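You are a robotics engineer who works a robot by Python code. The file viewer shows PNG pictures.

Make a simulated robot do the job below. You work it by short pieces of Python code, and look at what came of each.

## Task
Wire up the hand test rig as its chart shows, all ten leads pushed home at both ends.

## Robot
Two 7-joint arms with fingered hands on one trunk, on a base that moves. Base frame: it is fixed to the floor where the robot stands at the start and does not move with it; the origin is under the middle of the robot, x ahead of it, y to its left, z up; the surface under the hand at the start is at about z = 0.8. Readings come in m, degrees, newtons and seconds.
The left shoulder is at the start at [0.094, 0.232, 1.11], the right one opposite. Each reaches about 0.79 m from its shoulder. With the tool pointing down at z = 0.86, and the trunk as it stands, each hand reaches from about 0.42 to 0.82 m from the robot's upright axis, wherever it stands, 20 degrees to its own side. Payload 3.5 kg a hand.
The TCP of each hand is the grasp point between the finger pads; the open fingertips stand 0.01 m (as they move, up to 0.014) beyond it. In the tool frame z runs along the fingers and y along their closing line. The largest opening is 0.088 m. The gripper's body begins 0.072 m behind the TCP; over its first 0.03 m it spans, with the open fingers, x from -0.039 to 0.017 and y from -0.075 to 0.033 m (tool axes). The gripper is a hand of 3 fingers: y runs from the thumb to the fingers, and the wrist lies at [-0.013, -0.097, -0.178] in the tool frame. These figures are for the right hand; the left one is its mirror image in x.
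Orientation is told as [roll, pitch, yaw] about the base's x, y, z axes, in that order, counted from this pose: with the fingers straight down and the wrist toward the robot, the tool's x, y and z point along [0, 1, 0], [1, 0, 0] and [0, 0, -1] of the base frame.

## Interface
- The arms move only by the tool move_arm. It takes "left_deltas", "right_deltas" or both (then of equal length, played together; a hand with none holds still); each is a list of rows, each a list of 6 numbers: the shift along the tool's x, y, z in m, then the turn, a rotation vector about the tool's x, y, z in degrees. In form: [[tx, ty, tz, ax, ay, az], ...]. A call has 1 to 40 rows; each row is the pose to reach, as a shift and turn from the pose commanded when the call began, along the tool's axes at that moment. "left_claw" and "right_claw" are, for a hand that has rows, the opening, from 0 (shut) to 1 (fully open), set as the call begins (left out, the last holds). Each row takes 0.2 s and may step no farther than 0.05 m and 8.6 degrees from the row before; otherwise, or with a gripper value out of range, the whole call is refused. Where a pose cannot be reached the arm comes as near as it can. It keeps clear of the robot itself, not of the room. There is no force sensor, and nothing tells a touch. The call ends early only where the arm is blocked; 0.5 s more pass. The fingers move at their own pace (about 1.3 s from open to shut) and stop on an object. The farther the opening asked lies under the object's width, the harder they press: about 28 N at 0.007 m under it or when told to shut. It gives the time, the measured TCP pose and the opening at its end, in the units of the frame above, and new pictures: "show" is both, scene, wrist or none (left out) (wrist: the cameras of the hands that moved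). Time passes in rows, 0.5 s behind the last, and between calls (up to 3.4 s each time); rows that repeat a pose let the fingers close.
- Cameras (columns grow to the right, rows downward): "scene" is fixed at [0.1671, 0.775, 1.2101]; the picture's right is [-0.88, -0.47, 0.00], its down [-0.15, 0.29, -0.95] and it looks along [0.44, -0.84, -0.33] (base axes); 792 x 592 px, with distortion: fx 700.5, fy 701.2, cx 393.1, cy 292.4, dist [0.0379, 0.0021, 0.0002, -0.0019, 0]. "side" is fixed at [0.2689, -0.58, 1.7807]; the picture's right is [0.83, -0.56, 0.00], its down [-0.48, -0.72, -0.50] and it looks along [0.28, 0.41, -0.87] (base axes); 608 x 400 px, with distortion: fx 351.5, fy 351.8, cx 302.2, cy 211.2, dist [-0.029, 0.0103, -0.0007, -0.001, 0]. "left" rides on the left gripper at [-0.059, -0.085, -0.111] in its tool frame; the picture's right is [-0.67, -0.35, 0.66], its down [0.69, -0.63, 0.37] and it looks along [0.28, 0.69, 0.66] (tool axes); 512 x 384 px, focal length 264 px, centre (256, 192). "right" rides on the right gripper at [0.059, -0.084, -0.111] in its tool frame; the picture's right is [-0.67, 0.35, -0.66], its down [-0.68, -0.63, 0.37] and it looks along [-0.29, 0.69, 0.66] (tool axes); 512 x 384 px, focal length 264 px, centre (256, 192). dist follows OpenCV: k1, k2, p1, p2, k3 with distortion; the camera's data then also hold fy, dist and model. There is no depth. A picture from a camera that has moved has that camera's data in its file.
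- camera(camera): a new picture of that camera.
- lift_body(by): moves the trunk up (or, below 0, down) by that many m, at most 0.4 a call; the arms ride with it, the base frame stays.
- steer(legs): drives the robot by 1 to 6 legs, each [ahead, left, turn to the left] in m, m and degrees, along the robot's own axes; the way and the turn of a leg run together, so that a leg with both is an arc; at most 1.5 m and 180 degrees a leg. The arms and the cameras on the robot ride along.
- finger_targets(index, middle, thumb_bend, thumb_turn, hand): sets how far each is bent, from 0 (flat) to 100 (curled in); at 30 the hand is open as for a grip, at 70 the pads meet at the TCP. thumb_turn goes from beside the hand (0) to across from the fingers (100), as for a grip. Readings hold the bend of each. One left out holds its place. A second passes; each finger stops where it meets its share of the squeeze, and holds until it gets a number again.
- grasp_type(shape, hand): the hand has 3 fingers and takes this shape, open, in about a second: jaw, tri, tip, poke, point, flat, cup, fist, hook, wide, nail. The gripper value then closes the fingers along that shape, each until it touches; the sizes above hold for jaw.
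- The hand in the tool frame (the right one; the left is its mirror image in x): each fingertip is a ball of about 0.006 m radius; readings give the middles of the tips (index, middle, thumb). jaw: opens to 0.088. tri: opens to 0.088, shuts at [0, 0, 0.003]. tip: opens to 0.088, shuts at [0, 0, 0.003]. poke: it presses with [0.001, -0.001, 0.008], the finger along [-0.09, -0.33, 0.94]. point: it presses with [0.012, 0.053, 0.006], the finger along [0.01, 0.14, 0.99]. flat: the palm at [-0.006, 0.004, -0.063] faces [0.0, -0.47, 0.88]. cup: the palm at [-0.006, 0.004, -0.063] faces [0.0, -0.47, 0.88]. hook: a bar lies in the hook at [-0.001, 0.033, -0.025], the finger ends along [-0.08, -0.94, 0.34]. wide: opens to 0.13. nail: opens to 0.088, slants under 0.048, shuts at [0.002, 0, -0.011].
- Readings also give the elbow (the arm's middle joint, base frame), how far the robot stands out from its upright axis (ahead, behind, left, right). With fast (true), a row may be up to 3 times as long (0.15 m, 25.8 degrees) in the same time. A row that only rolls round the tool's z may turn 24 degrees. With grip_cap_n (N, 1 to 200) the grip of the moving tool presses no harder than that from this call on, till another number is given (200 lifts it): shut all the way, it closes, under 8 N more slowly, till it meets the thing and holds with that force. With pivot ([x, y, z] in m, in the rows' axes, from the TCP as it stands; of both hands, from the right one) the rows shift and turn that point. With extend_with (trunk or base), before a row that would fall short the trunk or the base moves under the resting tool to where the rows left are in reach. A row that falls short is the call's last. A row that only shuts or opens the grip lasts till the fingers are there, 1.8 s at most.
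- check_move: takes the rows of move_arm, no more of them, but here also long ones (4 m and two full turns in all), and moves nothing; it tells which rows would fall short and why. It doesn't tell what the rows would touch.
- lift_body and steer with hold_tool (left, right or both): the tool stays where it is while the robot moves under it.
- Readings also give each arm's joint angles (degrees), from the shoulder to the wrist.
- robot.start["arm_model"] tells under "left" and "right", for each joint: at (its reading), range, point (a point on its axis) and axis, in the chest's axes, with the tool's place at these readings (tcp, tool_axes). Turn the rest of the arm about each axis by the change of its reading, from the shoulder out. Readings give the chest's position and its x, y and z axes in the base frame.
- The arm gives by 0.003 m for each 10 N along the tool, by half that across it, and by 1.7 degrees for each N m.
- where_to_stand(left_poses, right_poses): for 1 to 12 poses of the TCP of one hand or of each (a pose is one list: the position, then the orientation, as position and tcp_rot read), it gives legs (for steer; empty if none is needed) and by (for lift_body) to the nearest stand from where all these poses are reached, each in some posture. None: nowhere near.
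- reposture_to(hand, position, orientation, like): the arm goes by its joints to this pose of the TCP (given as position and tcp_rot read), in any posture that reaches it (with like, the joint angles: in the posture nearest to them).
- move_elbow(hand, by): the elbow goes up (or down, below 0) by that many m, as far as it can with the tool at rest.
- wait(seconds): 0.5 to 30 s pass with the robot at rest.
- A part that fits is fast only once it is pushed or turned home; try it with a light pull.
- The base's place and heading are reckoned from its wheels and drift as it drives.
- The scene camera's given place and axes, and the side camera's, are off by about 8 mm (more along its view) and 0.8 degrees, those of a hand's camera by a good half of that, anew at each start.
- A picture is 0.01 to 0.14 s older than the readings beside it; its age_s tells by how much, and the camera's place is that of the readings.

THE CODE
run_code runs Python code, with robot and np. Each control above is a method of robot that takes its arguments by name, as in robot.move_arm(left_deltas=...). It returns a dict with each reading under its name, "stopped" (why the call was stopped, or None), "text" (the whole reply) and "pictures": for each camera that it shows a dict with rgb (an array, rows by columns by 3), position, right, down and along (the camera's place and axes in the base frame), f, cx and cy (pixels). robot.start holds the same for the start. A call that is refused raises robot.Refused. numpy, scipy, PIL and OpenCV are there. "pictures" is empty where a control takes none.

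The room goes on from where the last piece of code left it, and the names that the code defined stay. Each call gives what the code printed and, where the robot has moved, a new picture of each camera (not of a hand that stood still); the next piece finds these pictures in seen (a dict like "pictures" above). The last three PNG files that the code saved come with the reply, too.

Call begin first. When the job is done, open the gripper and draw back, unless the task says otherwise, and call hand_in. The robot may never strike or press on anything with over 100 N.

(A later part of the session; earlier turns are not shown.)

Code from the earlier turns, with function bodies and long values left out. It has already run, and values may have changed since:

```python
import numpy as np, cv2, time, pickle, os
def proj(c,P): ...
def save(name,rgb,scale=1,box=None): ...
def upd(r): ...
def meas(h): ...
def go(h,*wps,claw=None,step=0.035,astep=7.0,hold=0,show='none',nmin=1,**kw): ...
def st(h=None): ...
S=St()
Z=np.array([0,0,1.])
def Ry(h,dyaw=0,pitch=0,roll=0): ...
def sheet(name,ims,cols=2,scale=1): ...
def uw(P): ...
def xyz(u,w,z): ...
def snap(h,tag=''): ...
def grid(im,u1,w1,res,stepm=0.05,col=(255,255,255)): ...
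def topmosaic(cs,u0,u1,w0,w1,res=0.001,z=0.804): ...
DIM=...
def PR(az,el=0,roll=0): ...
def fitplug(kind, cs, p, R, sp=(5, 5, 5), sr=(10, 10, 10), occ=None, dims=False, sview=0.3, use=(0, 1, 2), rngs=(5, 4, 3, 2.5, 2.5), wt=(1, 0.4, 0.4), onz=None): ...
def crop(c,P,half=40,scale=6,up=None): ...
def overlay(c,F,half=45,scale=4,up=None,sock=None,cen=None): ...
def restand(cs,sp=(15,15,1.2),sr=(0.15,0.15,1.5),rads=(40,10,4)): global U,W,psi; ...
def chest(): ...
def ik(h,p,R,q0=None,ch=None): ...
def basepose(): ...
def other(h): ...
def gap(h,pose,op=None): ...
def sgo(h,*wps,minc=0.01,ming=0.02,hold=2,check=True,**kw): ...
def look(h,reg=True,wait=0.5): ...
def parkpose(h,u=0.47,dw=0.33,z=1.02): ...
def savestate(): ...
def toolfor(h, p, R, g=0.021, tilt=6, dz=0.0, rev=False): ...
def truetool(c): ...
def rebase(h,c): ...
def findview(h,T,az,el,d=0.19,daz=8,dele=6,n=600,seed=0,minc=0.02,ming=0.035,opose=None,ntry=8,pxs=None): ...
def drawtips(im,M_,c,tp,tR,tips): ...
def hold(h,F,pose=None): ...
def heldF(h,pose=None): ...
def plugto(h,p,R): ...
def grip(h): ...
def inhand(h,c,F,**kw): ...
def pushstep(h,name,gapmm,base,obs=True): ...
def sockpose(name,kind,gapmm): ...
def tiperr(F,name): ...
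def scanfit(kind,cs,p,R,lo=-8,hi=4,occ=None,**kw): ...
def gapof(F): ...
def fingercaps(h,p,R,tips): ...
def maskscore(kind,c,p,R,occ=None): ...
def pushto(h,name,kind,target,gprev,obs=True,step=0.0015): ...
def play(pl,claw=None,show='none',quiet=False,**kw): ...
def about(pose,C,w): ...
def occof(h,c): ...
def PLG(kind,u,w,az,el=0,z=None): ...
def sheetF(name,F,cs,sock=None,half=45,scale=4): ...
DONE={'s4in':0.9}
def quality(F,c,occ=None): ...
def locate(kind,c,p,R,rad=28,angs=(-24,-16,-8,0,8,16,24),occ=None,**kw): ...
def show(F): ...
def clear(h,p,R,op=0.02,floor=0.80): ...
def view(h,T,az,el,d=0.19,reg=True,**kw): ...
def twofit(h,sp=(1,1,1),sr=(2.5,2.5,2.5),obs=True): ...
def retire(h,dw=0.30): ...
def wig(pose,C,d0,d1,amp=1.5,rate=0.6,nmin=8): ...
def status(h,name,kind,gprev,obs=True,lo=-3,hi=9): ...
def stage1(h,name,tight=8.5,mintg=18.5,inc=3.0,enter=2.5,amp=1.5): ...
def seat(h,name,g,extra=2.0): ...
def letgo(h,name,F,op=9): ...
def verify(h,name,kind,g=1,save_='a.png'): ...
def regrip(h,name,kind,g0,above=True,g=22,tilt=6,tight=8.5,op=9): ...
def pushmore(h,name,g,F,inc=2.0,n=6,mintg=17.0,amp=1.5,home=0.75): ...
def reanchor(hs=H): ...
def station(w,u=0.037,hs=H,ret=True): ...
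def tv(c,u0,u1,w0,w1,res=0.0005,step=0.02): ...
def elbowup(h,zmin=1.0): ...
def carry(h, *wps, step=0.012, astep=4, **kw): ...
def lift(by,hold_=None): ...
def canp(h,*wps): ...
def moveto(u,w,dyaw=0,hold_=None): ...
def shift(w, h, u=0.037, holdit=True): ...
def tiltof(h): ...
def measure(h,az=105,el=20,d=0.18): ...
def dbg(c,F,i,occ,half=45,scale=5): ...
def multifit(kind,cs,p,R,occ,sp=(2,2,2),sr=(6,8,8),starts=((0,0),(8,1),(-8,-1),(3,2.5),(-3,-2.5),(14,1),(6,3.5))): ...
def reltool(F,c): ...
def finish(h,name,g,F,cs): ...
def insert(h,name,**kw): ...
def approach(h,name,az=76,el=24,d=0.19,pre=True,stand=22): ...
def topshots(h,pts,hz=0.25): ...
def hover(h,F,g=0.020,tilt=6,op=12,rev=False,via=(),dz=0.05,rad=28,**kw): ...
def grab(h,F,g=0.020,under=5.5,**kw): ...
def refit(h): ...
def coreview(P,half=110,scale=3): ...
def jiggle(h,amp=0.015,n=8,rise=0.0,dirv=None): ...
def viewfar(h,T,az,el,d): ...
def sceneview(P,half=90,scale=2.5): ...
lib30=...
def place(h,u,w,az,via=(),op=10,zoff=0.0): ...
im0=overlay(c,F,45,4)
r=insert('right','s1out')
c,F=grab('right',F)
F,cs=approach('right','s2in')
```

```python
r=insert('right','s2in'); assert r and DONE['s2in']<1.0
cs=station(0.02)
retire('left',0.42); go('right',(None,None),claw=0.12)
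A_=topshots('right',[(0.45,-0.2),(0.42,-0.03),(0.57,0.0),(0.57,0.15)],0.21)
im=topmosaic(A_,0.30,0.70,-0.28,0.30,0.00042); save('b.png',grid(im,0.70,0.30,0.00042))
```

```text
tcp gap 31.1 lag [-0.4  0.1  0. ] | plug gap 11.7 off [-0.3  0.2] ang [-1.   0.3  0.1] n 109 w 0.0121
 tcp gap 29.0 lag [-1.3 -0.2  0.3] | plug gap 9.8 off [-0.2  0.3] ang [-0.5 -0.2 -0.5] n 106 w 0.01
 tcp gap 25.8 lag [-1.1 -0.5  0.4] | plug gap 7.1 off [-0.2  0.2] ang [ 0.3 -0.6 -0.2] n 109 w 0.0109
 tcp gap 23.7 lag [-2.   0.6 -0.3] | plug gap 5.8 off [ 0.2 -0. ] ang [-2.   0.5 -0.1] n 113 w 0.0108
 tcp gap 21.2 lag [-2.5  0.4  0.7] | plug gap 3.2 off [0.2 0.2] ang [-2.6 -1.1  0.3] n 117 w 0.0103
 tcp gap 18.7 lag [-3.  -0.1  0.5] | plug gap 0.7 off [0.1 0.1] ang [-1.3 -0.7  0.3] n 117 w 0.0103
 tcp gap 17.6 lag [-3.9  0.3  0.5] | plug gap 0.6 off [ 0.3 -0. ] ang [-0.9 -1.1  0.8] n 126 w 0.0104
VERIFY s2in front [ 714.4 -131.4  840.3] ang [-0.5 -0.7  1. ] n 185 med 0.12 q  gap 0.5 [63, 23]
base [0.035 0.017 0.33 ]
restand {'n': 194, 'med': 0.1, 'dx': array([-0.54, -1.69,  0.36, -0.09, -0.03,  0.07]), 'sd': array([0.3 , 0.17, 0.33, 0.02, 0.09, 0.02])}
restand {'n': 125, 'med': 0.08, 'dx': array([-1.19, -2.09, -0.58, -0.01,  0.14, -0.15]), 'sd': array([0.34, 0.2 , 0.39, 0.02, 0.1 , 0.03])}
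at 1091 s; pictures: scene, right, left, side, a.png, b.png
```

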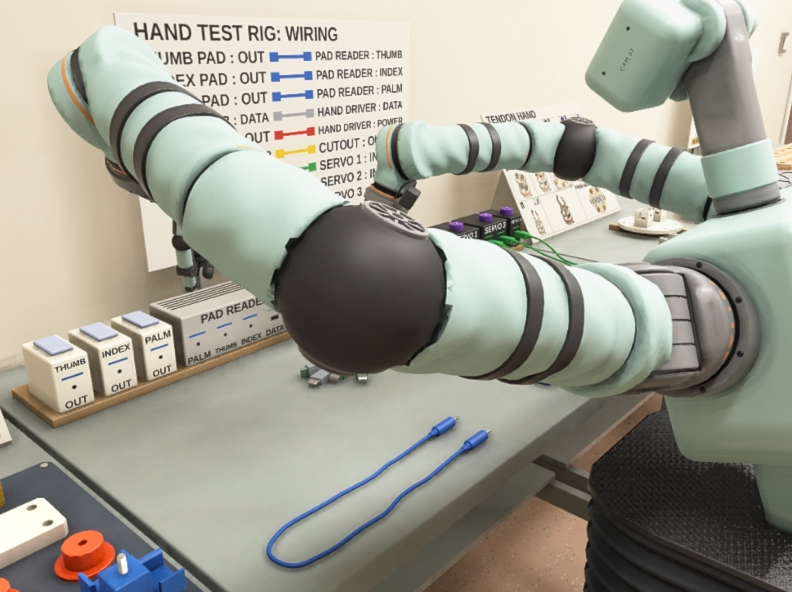

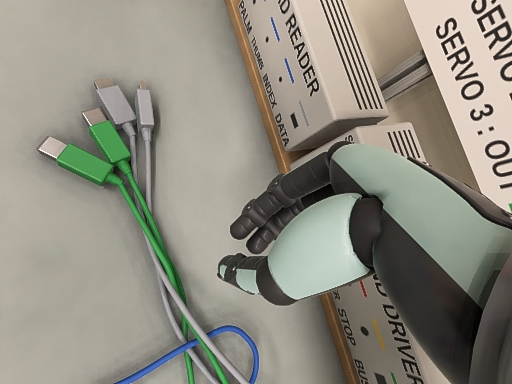

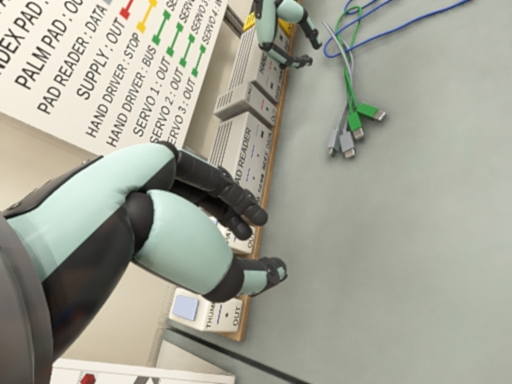

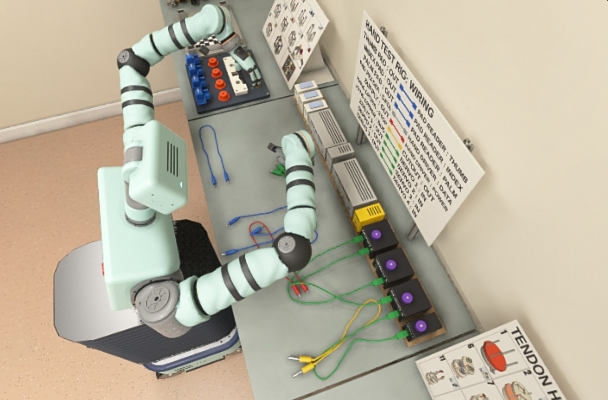

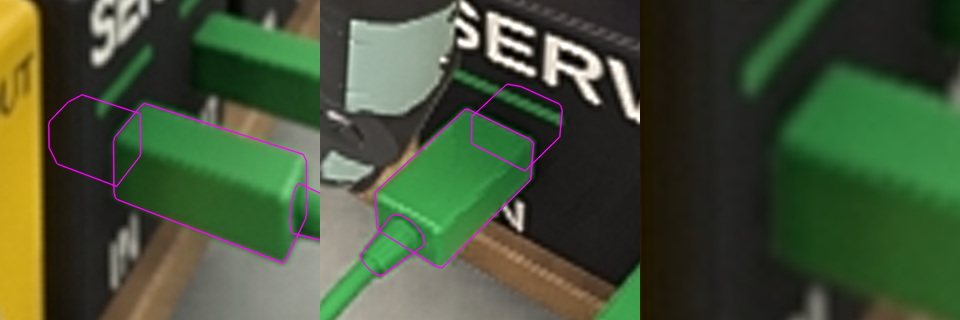

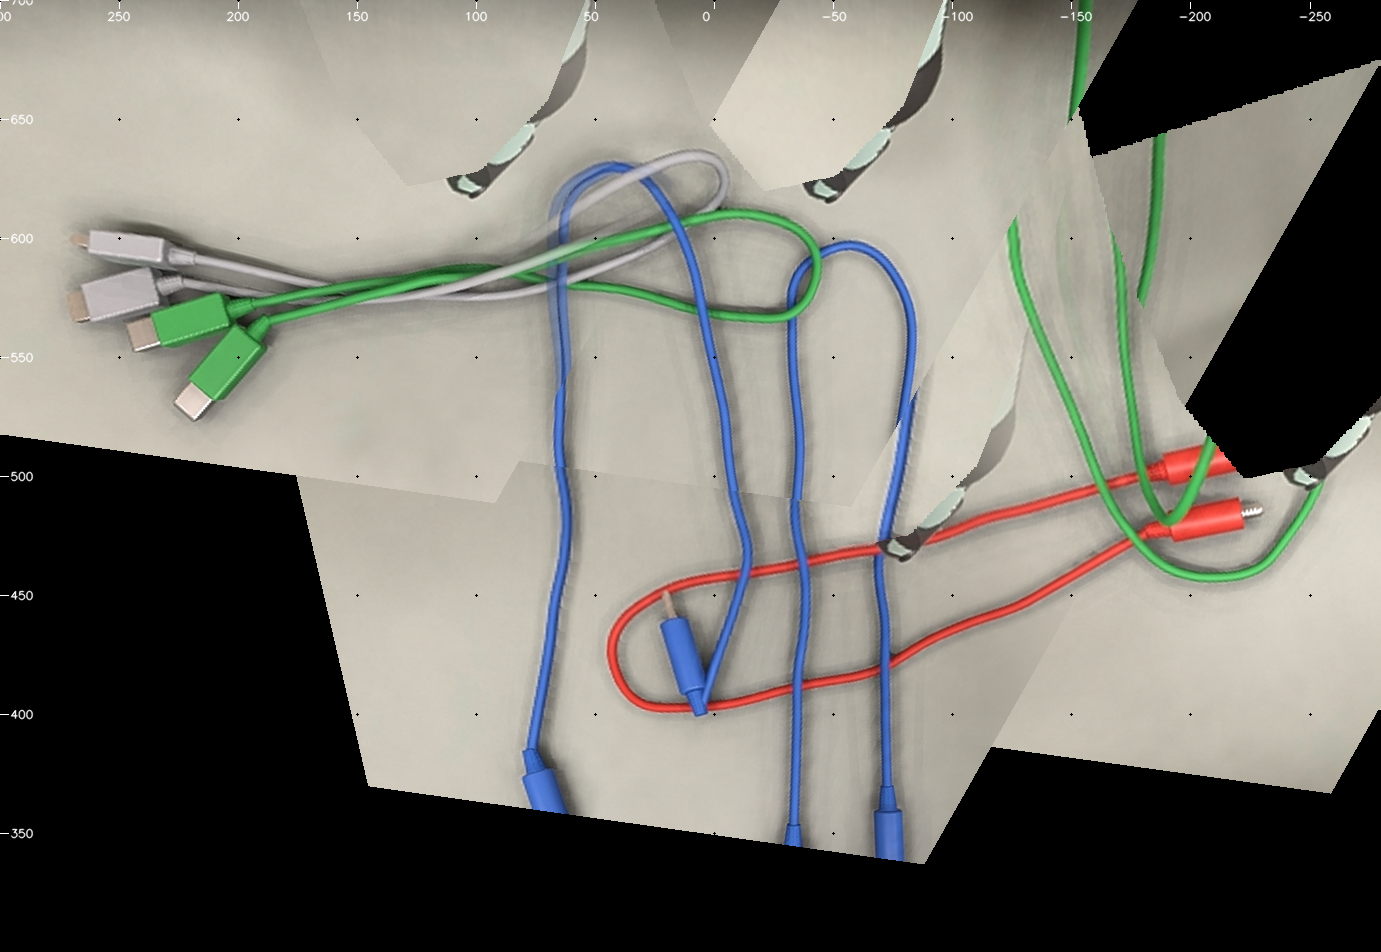

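```python
c0=A_[1]; F=locate('blue',c0,*[PLG('blue',440,16,15)[k] for k in 'pR'],rad=10,sr=(0.5,3,8),sp=(5,5,1)); print(show(F))
c,F2=hover('right',F,g=0.015,tilt=3,op=6,rad=8,via=[(S.cmd['right'][0]+Z*0.03,None)],sr=(0.5,3,8),sp=(5,5,1))
F=fitplug('blue',[c0,c],F2['p'],F2['R'],sp=(2,2,2),sr=(1,5,5),occ=occof('right',c)); print(show(F)); st('right')
sheetF('a.png',F,[c0,c],half=55)
```

```text
front [438.4  16.5 805.6] ang [16.5 -0.3  0. ] n 138 med 0.09 q 1.05
elbow right 0.9746 -> 1.0088 None
hover front [439.9  15.8 806.1] ang [16.1  0.2  0. ] n 97 med 0.05 q 1.04 reg 0
front [439.   16.3 805.2] ang [16.1  0.1  0. ] n 214 med 0.09 q 
right [0.4111, -0.0941, 0.8586] [-2.5, 0.1, 91.6] w 0.0167 q [102.5, 58.4, -62.7, 128.7, 123.7, -68.6, 3.9] elb [0.3289, -0.4626, 1.0088]
at 1095 s; pictures: scene, right, side, a.png
```

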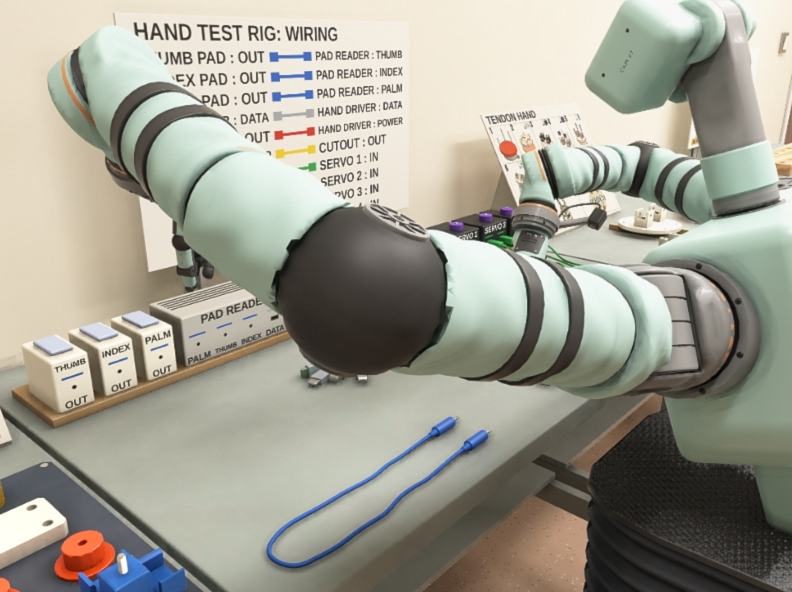

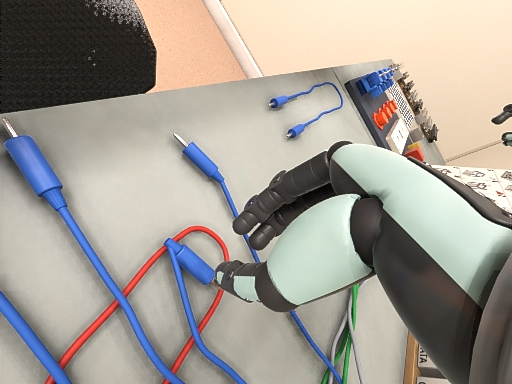

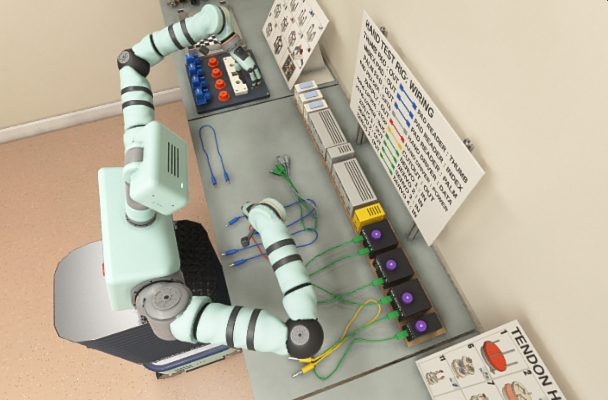

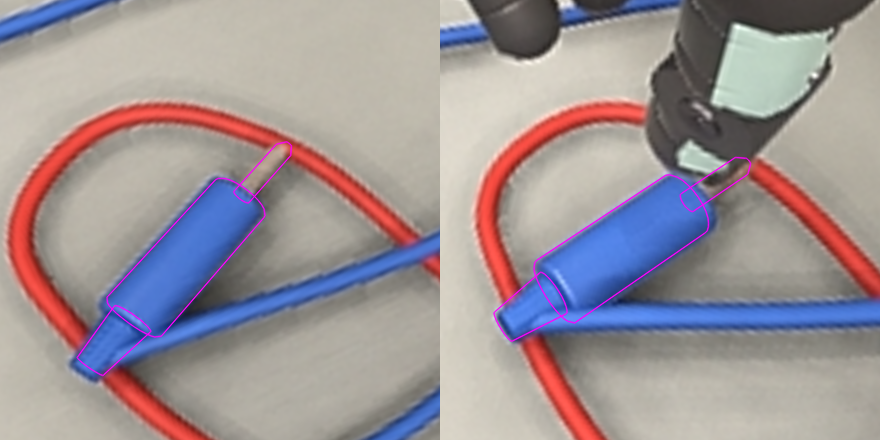

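```python
F2=locate('blue',c,F2['p'],F2['R'],rad=5,occ=occof('right',c),sp=(5,5,0.2)); print(show(F2))
c,F=grab('right',F2,g=0.015,tilt=3,under=5.5,dy=2.0,zt=0.8092,lift=0.012); ims=[overlay(c,F,45,4,Z)]
for i in range(2):
    upd(robot.wait(seconds=6)); c,F=refit('right'); ims.append(overlay(c,F,45,4,Z))
sheet('a.png',ims,3)
```

```text
front [439.9  15.7 806.1] ang [16.   0.2  0. ] n 95 med 0.06 q 1.04
held front [437.9  15.1 816.9] ang [13.9 -0.7 -0. ] n 83 med 0.22 q  [-0.0107 -0.0034  0.0059] (0.0047, [[5.7, 9.2, 2.8], [-8.8, 8.2, 4.2], [-0.8, -12.0, 3.2]], [68.0, 67.0, 67.0, 100.0])
refit front [437.5  15.  816.4] ang [14.6 -1.4  0. ] n 76 med 0.19 q  0.0042
   inhand [-0.0103 -0.0033  0.0063] tilt 4.6
refit front [437.3  15.3 816.1] ang [15.2 -2.1  0. ] n 74 med 0.17 q  0.0042
   inhand [-0.0102 -0.0031  0.0066] tilt 5.4
at 1114 s; pictures: scene, right, side, a.png
```

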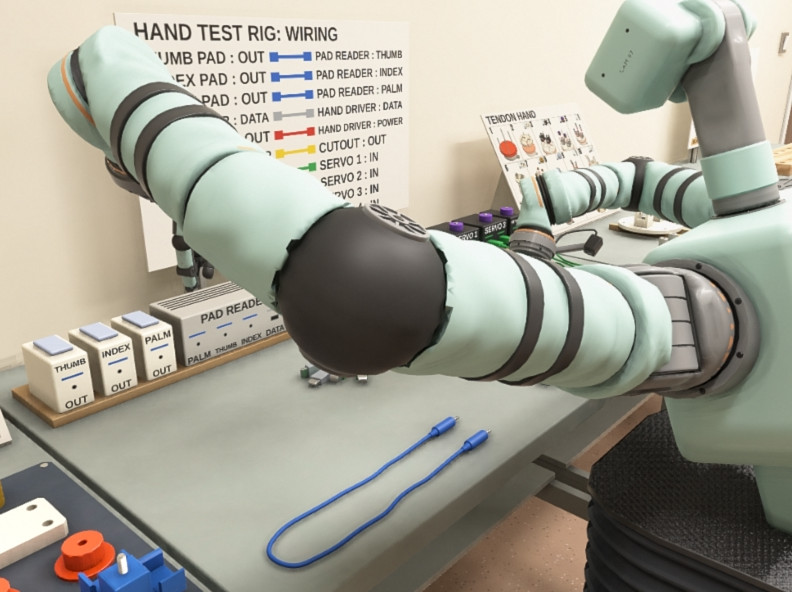

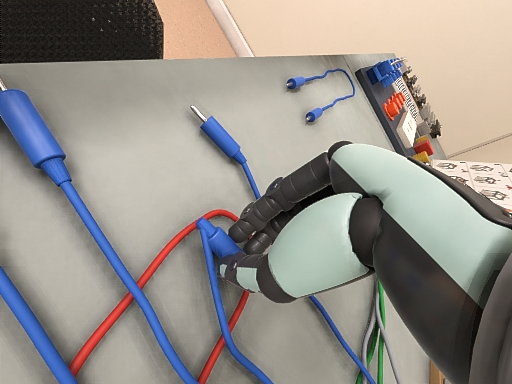

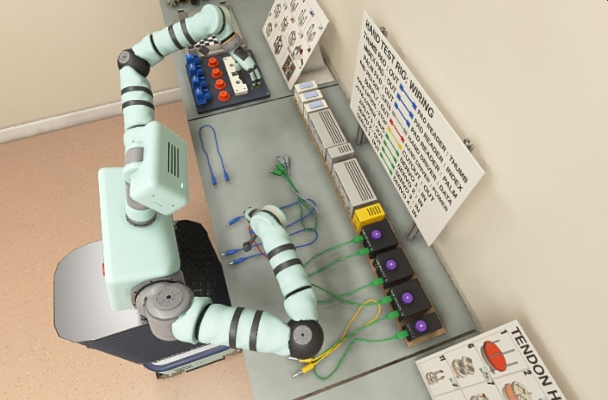

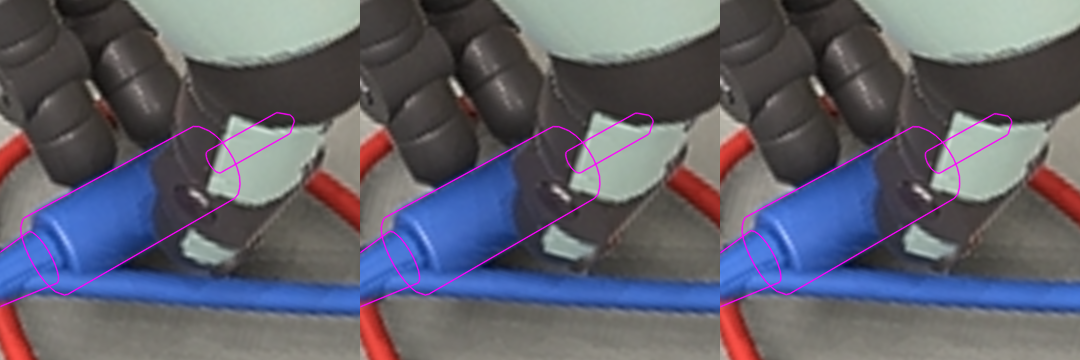

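```python
sgo('left',parkpose('left',0.48,0.28,1.02))
carry('right',(470,15,880,10,10),(540,10,960,5,40),step=0.012); lift(0.10,'both')
carry('right',(600,10,1080,0,60),step=0.012); i1=coreview(xyz(0.56,0.05,0.83),100,2.4)
carry('right',(600,20,1200,0,65),step=0.008); i2=coreview(xyz(0.56,0.05,0.83),100,2.4)
carry('right',(600,30,1300,0,65),step=0.008); i3=coreview(xyz(0.56,0.05,0.83),100,2.4); print(grip('right'))
sheet('a.png',[i1,i2,i3],3)
```

```text
trunk [-0.18, 0.275] [[0.515, 0.298, 1.018], [0.526, 0.013, 0.958]]
(0.0057, [[5.4, 8.6, 2.8], [-9.3, 8.2, 4.0], [0.0, -10.0, 2.4]], [67.0, 67.0, 67.0, 100.0])
at 1133 s; pictures: scene, right, left, side, a.png
```

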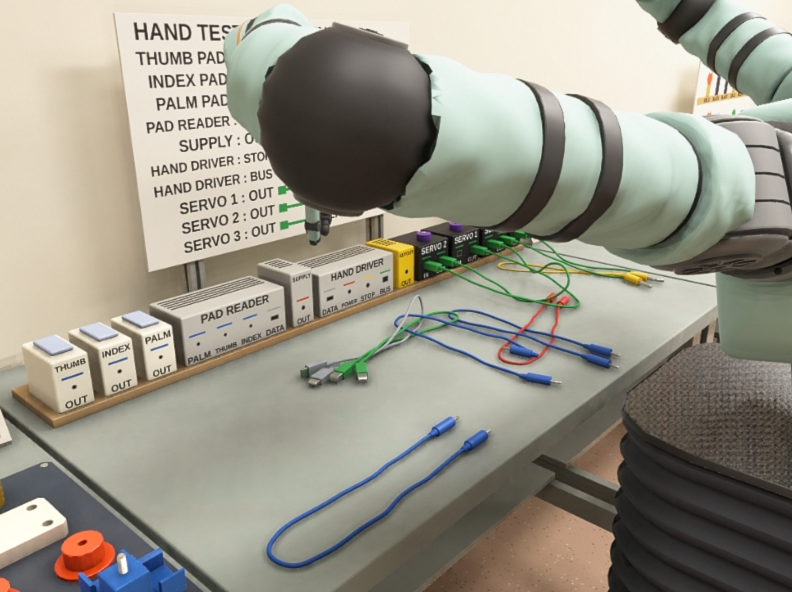

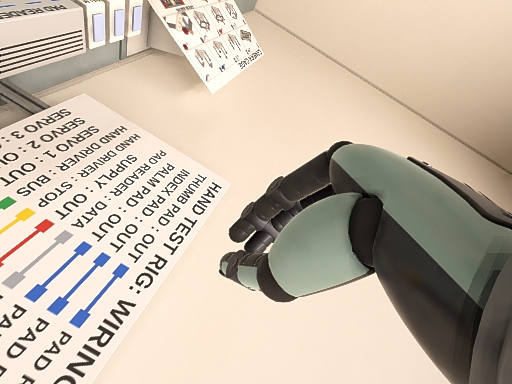

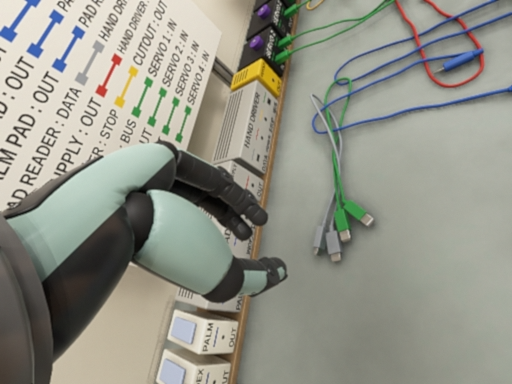

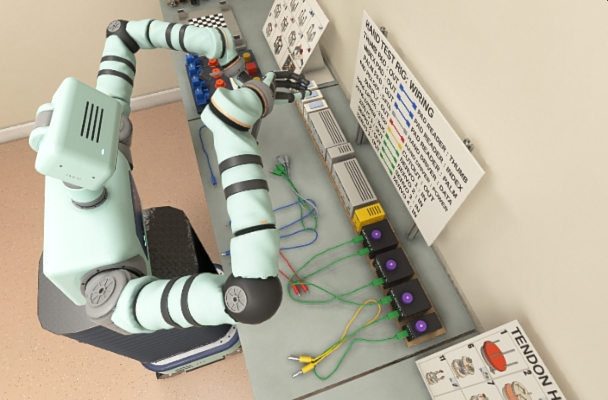

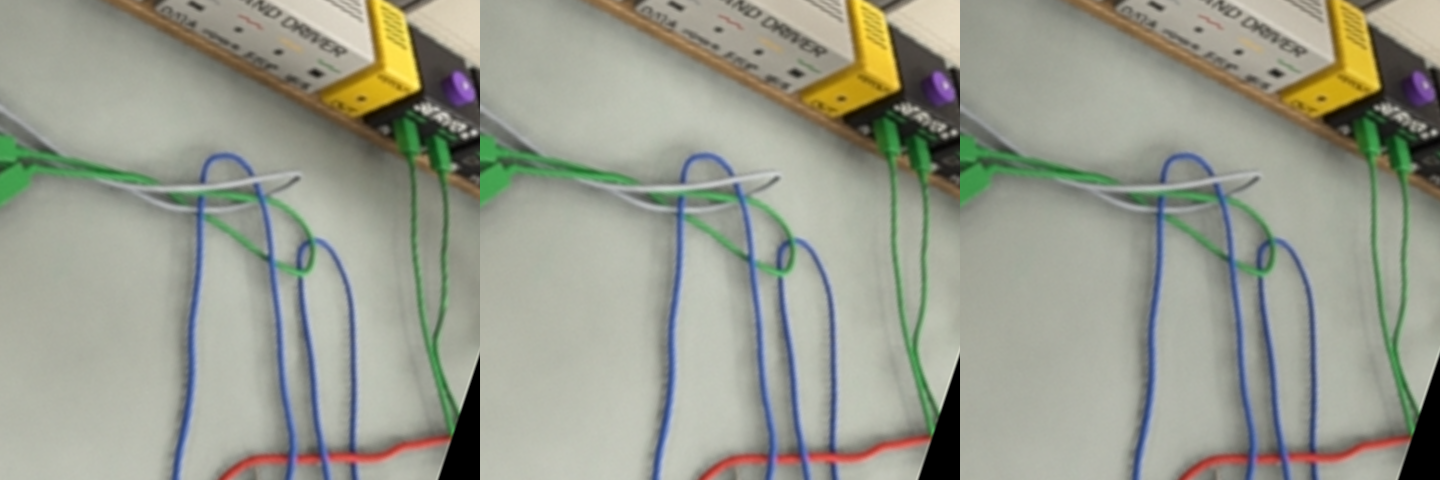

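```python
sgo('right',(xyz(0.50,-0.05,1.0),Ry('right',15,-10)),claw=0.25); lift(-0.10,'both')
c,F=hover('right',PLG('blue',439,16,16),g=0.016,tilt=0,op=7,rad=10)
gp,gR=toolfor('right',F['p'],F['R'],0.016,0); gp[2]=0.8092; gp+=gR[:,1]*0.002
go('right',(gp+Z*0.012,gR),step=0.015)
cv=view('left',gp,150,22,0.19,daz=10,minc=0.015,n=1500); ims=[]
go('right',(gp,gR),step=0.003,hold=2); cv=look('left'); print(uw(meas('right')[0]),grip('right')); ims.append(crop(cv,gp,40,6,Z)[0])
go('right',(None,None),claw=0.010/0.088,hold=3); cv=look('left'); print(uw(meas('right')[0]),grip('right')); ims.append(crop(cv,gp,40,6,Z)[0])
go('right',(None,None),claw=0.006/0.088,hold=3); cv=look('left'); print(uw(meas('right')[0]),grip('right')); ims.append(crop(cv,gp,40,6,Z)[0])
sheet('a.png',ims,3)
```

```text
trunk [-0.08, 0.375] [[0.514, 0.299, 1.019], [0.499, -0.051, 1.002]]
hover front [441.1  14.6 805.7] ang [ 8.7  0.  -0. ] n 111 med 0.17 q 1.06 reg 0
[0.4245 0.0137 0.811 ] (0.0189, [[4.7, 15.5, 3.5], [-8.2, 14.9, 4.3], [0.6, -15.8, 2.8]], [62.0, 61.0, 62.0, 100.0])
[0.4237 0.014  0.811 ] (0.0108, [[4.9, 11.4, 2.8], [-8.7, 10.0, 2.6], [0.0, -9.8, 1.9]], [66.0, 66.0, 65.0, 100.0])
[0.4237 0.014  0.8115] (0.007, [[5.3, 9.5, 2.4], [-8.8, 9.3, 3.7], [-0.2, -9.6, 2.1]], [67.0, 66.0, 67.0, 100.0])
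at 1152 s; pictures: scene, right, left, side, a.png
```

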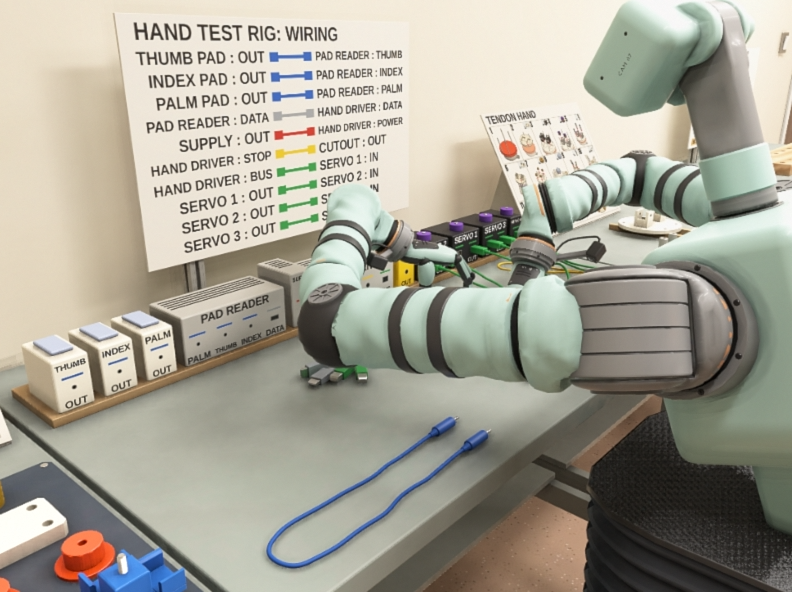

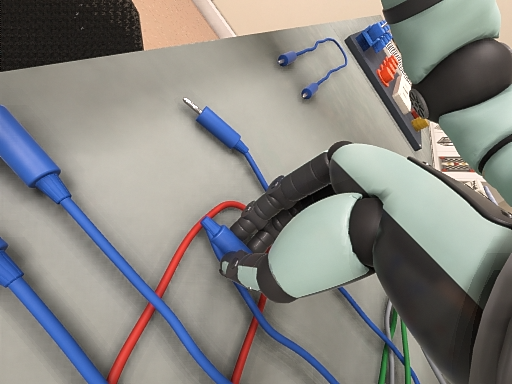

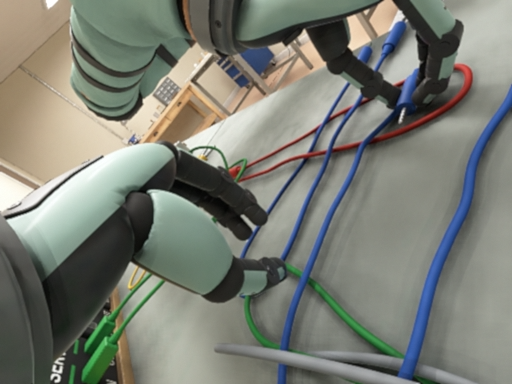

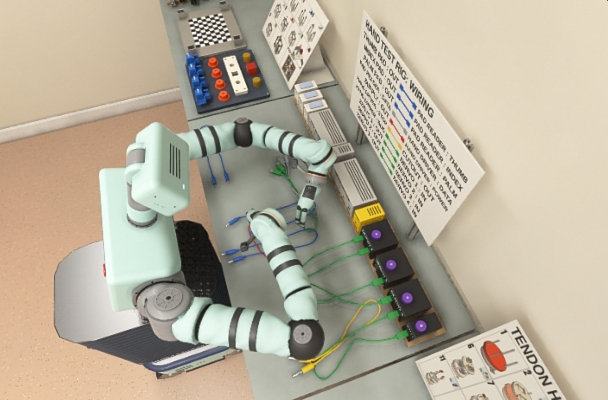

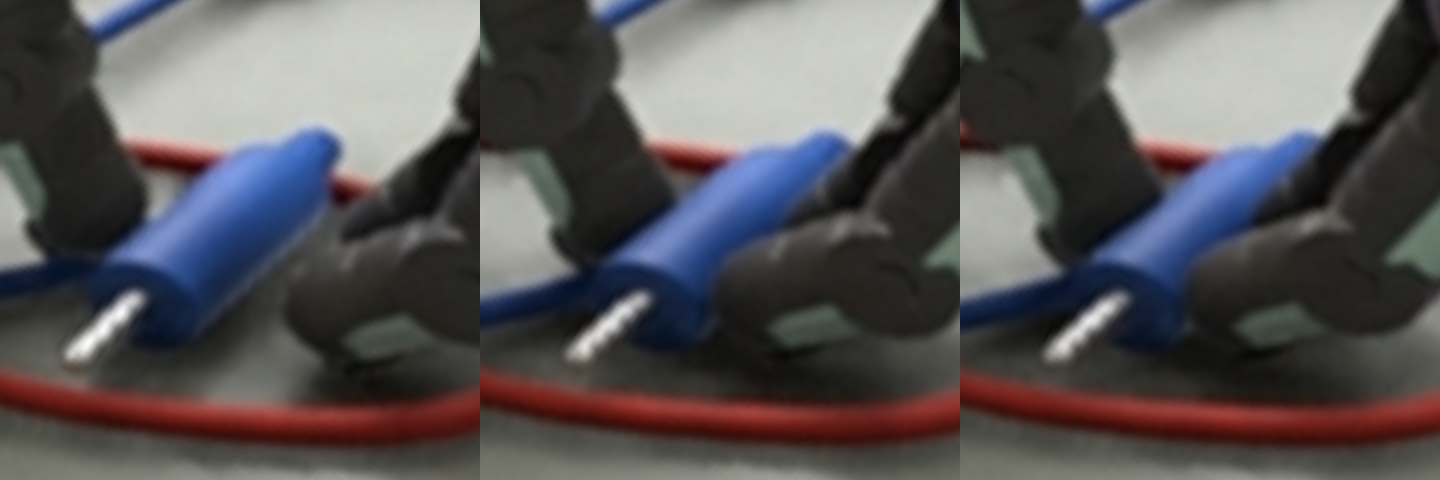

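```python
ims=[]
go('right',(None,None),claw=0.0028/0.088,hold=3); cv=look('left'); print(grip('right')); ims.append(crop(cv,gp,40,6,Z)[0])
for dz in (0.005,0.010):
    go('right',(gp+Z*dz,gR),step=0.002,hold=1); cv=look('left'); print(uw(meas('right')[0]),grip('right')); ims.append(crop(cv,gp,40,6,Z)[0])
sheet('a.png',ims,3)
```

```text
(0.005, [[5.0, 9.4, 3.4], [-8.9, 9.7, 4.0], [-0.2, -9.6, 2.1]], [67.0, 67.0, 67.0, 100.0])
[0.423  0.0143 0.8128] (0.005, [[5.1, 8.2, 3.8], [-9.1, 7.2, 3.7], [-0.2, -9.6, 2.1]], [68.0, 67.0, 67.0, 100.0])
[0.4229 0.0134 0.8179] (0.0014, [[4.9, 7.9, 3.1], [-9.1, 7.2, 3.7], [0.3, -11.1, 3.9]], [68.0, 68.0, 69.0, 100.0])
at 1158 s; pictures: scene, right, side, a.png
```

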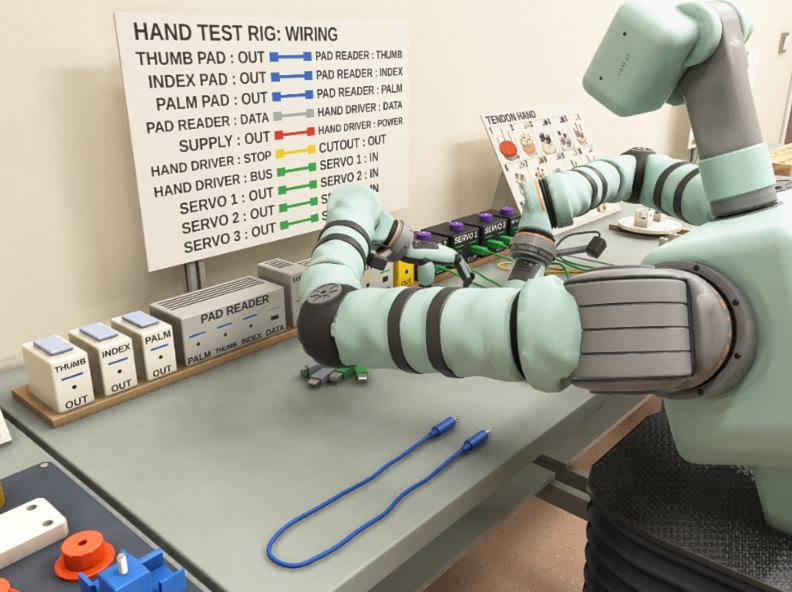

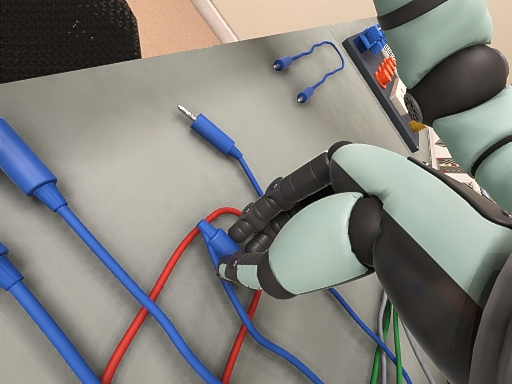

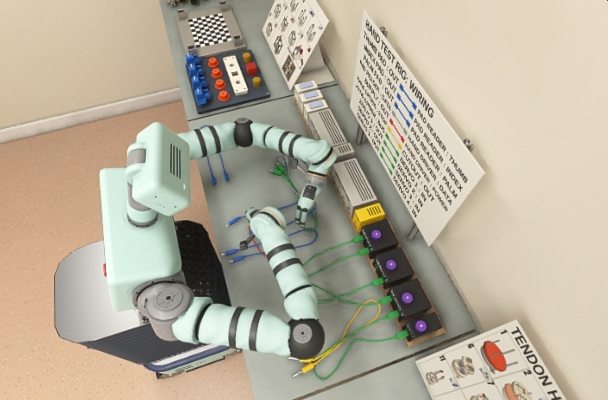

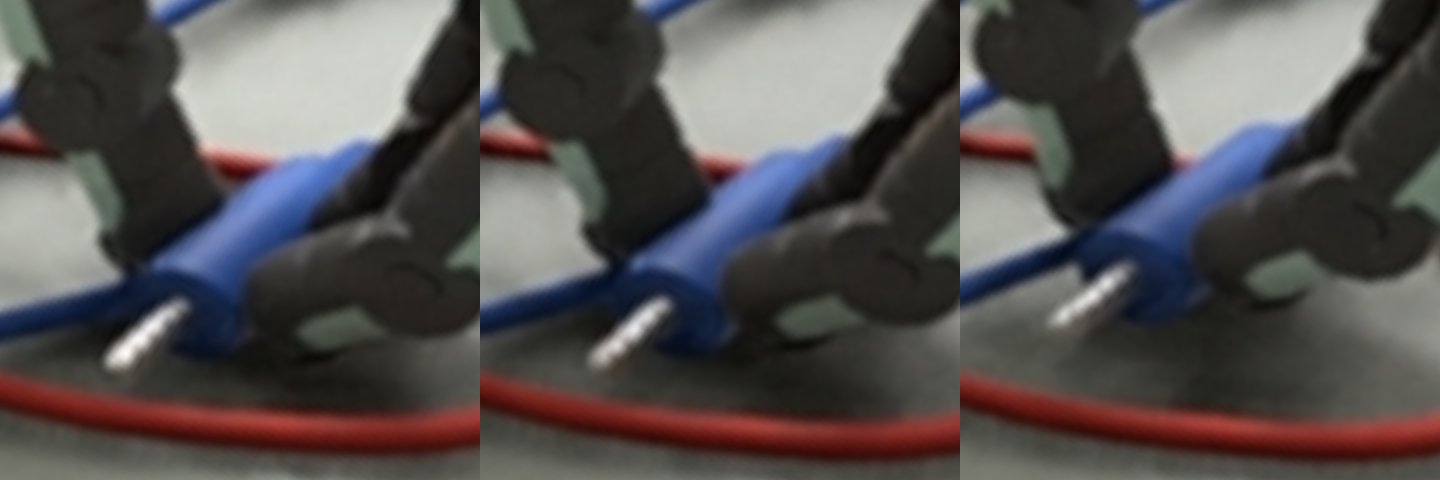

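```python
import inspect
cr=look('right'); cl=look('left',wait=0); cs_=snap('scene')
save('a.png',np.hstack([cr['rgb'],cl['rgb']]),1.6); save('b.png',cs_['rgb'],1.5)
print(grip('right'), uw(S.cmd['right'][0]), uw(S.cmd['left'][0]), basepose()); st()
```

```text
(0.0, [[5.1, 7.2, 3.7], [-9.1, 7.2, 3.7], [0.3, -11.1, 3.9]], [67.0, 68.0, 69.0, 100.0]) [0.4249 0.0141 0.8192] [ 0.5638 -0.0115  0.8377] [0.0345 0.0156 0.29  ]
left [0.5408, -0.154, 0.8369] [-1.7, -17.7, -139.6] w 0.0237 q [93.1, 34.7, -50.9, 74.4, 155.2, -100.7, -36.0] elb [0.5319, 0.1787, 0.926]
right [0.4116, -0.0924, 0.8179] [0.2, 0.0, 84.0] w 0.0 q [101.9, 58.2, -69.6, 130.3, 112.8, -61.5, 11.7] elb [0.3331, -0.4644, 1.0036]
at 1159 s; pictures: scene, side, a.png, b.png
```

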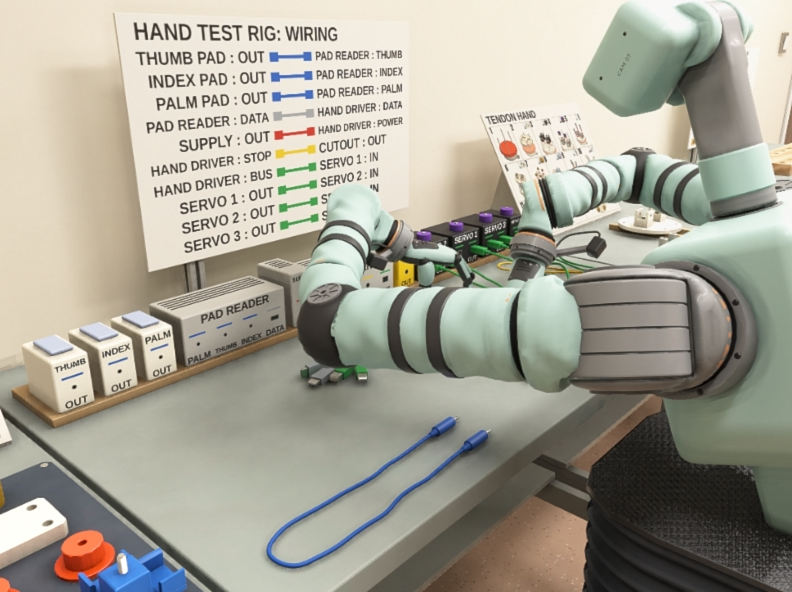

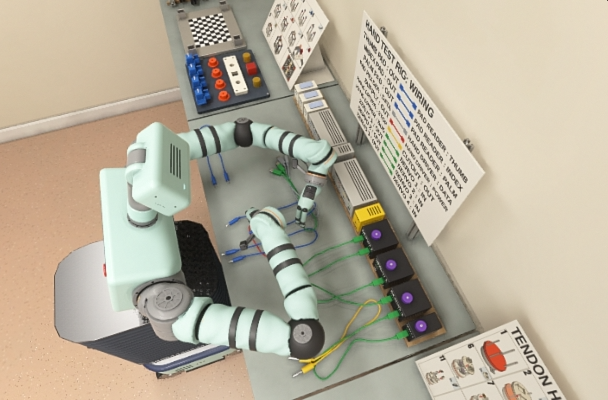

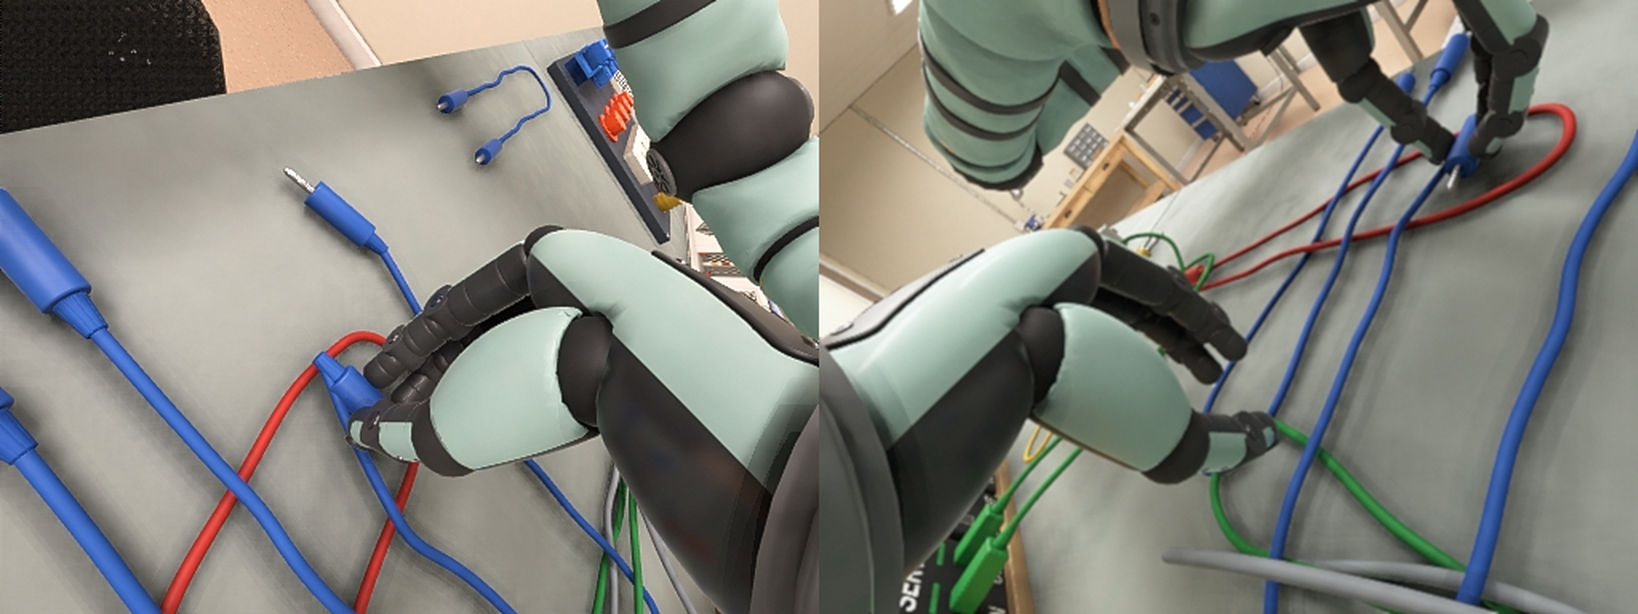

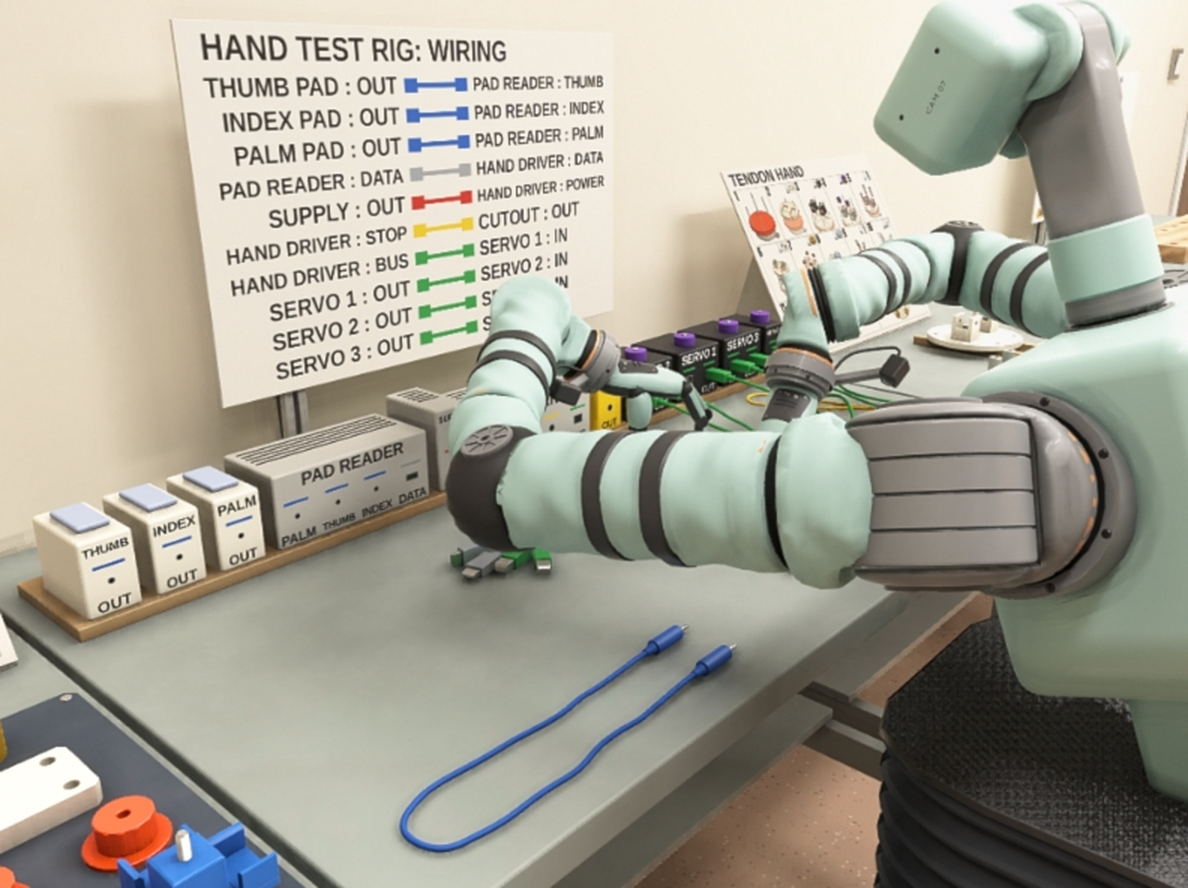

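```python
P=S.cmd['right'][0]
a,M_=crop(cl,P,40,10,Z); b,M2=crop(cr,P,60,6.6)
tp,tR=S.cmd['right']
for t in S.r['right_fingertips']:
    C=tp+tR@np.array(t); x=proj(cl,C)[0]@M_[:,:2].T+M_[:,2]; r=0.006/((C-cl['position'])@cl['along'])*264*10
    cv2.circle(a,(int(x[0]),int(x[1])),int(r),(255,255,0),1)
sheet('a.png',[a,b],2)
print(cl['reg'],cr['reg'])
print(robot.start['text'][:3000])
```

```text
{'n': 0} {'n': 0}
time_s: 0.0
left_position: [0.5351, 0.1234, 1.1534]
left_tcp_rot: [0.0, 0.1, 0.1]
left_gripper_width: 0.0877
left_shape: jaw
left_bend: [30.0, 30.0, 30.0, 97.0]
left_fingertips: [[-0.0044, 0.049, 0.0028], [0.0092, 0.0501, 0.0032], [-0.0006, -0.0495, 0.0013]]
left_joint angles: [113.8, 60.9, -59.0, 101.1, 120.5, -118.5, 104.6]
left_elbow: [0.3335, 0.3812, 1.2255]
right_position: [0.4162, -0.3552, 1.0829]
right_tcp_rot: [0.1, 0.1, -0.1]
right_gripper_width: 0.0876
right_shape: jaw
right_bend: [30.0, 30.0, 30.0, 97.0]
right_fingertips: [[0.0054, 0.0491, 0.0021], [-0.0093, 0.05, 0.0031], [-0.0006, -0.0505, 0.0]]
right_joint angles: [69.5, 123.7, -37.5, 128.1, 123.3, -72.7, 58.3]
right_elbow: [0.0623, -0.5021, 1.2356]
trunk travel left (down, up): [-0.175, 0.28]
robot x, y, heading: [-0.0023, 0.0033, -0.3]
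stands out: [0.599, 0.23, 0.448, 0.582]
chest position: [0.0356, -0.0009, 1.0939]
chest axes: [[0.9782, 0.0002, -0.2079], [0.0, 1.0, 0.0008], [0.2079, -0.0008, 0.9782]]
at 1159 s; pictures: a.png
```

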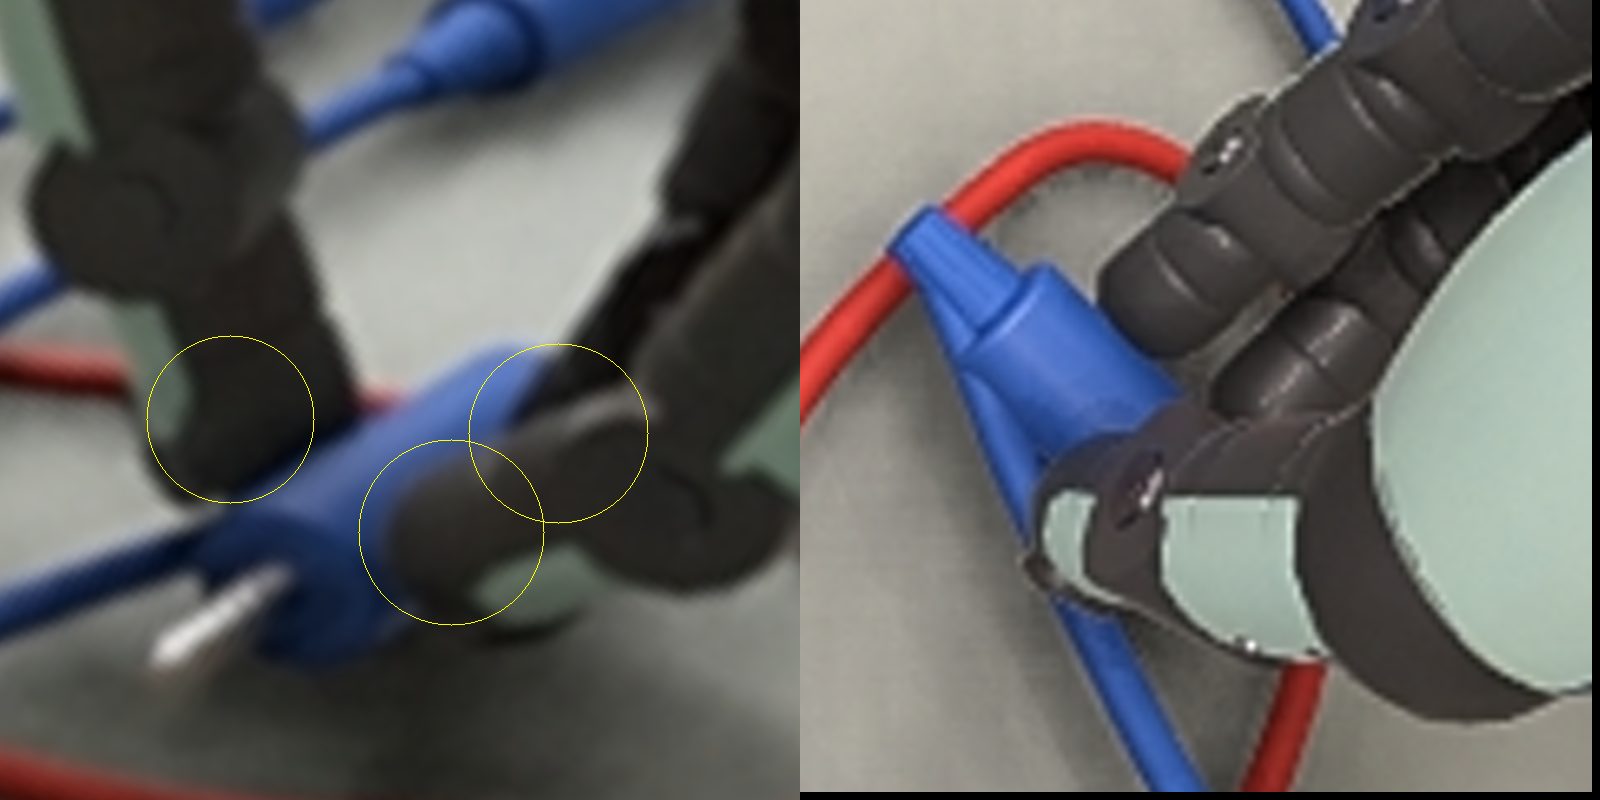

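```python
go('right',(S.cmd['right'][0]+Z*0.015,None),step=0.004,hold=1)
cr=look('right'); cl=look('left',wait=0)
def tipview(cl,cr,h='right',half=40,name='a.png'):
    P=S.cmd[h][0]; a,M_=crop(cl,P,half,400/half,Z); b,M2=crop(cr,P,60,400/60); tp,tR=S.cmd[h]
    for t in S.r[h+'_fingertips']:
        C=tp+tR@np.array(t); x=proj(cl,C)[0]@M_[:,:2].T+M_[:,2]; r=0.006/((C-cl['position'])@cl['along'])*264*400/half
        cv2.circle(a,(int(x[0]),int(x[1])),int(r),(255,255,0),1)
    sheet(name,[a,b],2,0.75)
tipview(cl,cr); print(grip('right'))
```

```text
(0.0, [[5.1, 7.2, 3.7], [-9.4, 7.2, 4.6], [0.3, -11.1, 3.9]], [67.0, 68.0, 69.0, 100.0])
at 1160 s; pictures: scene, right, side, a.png
```

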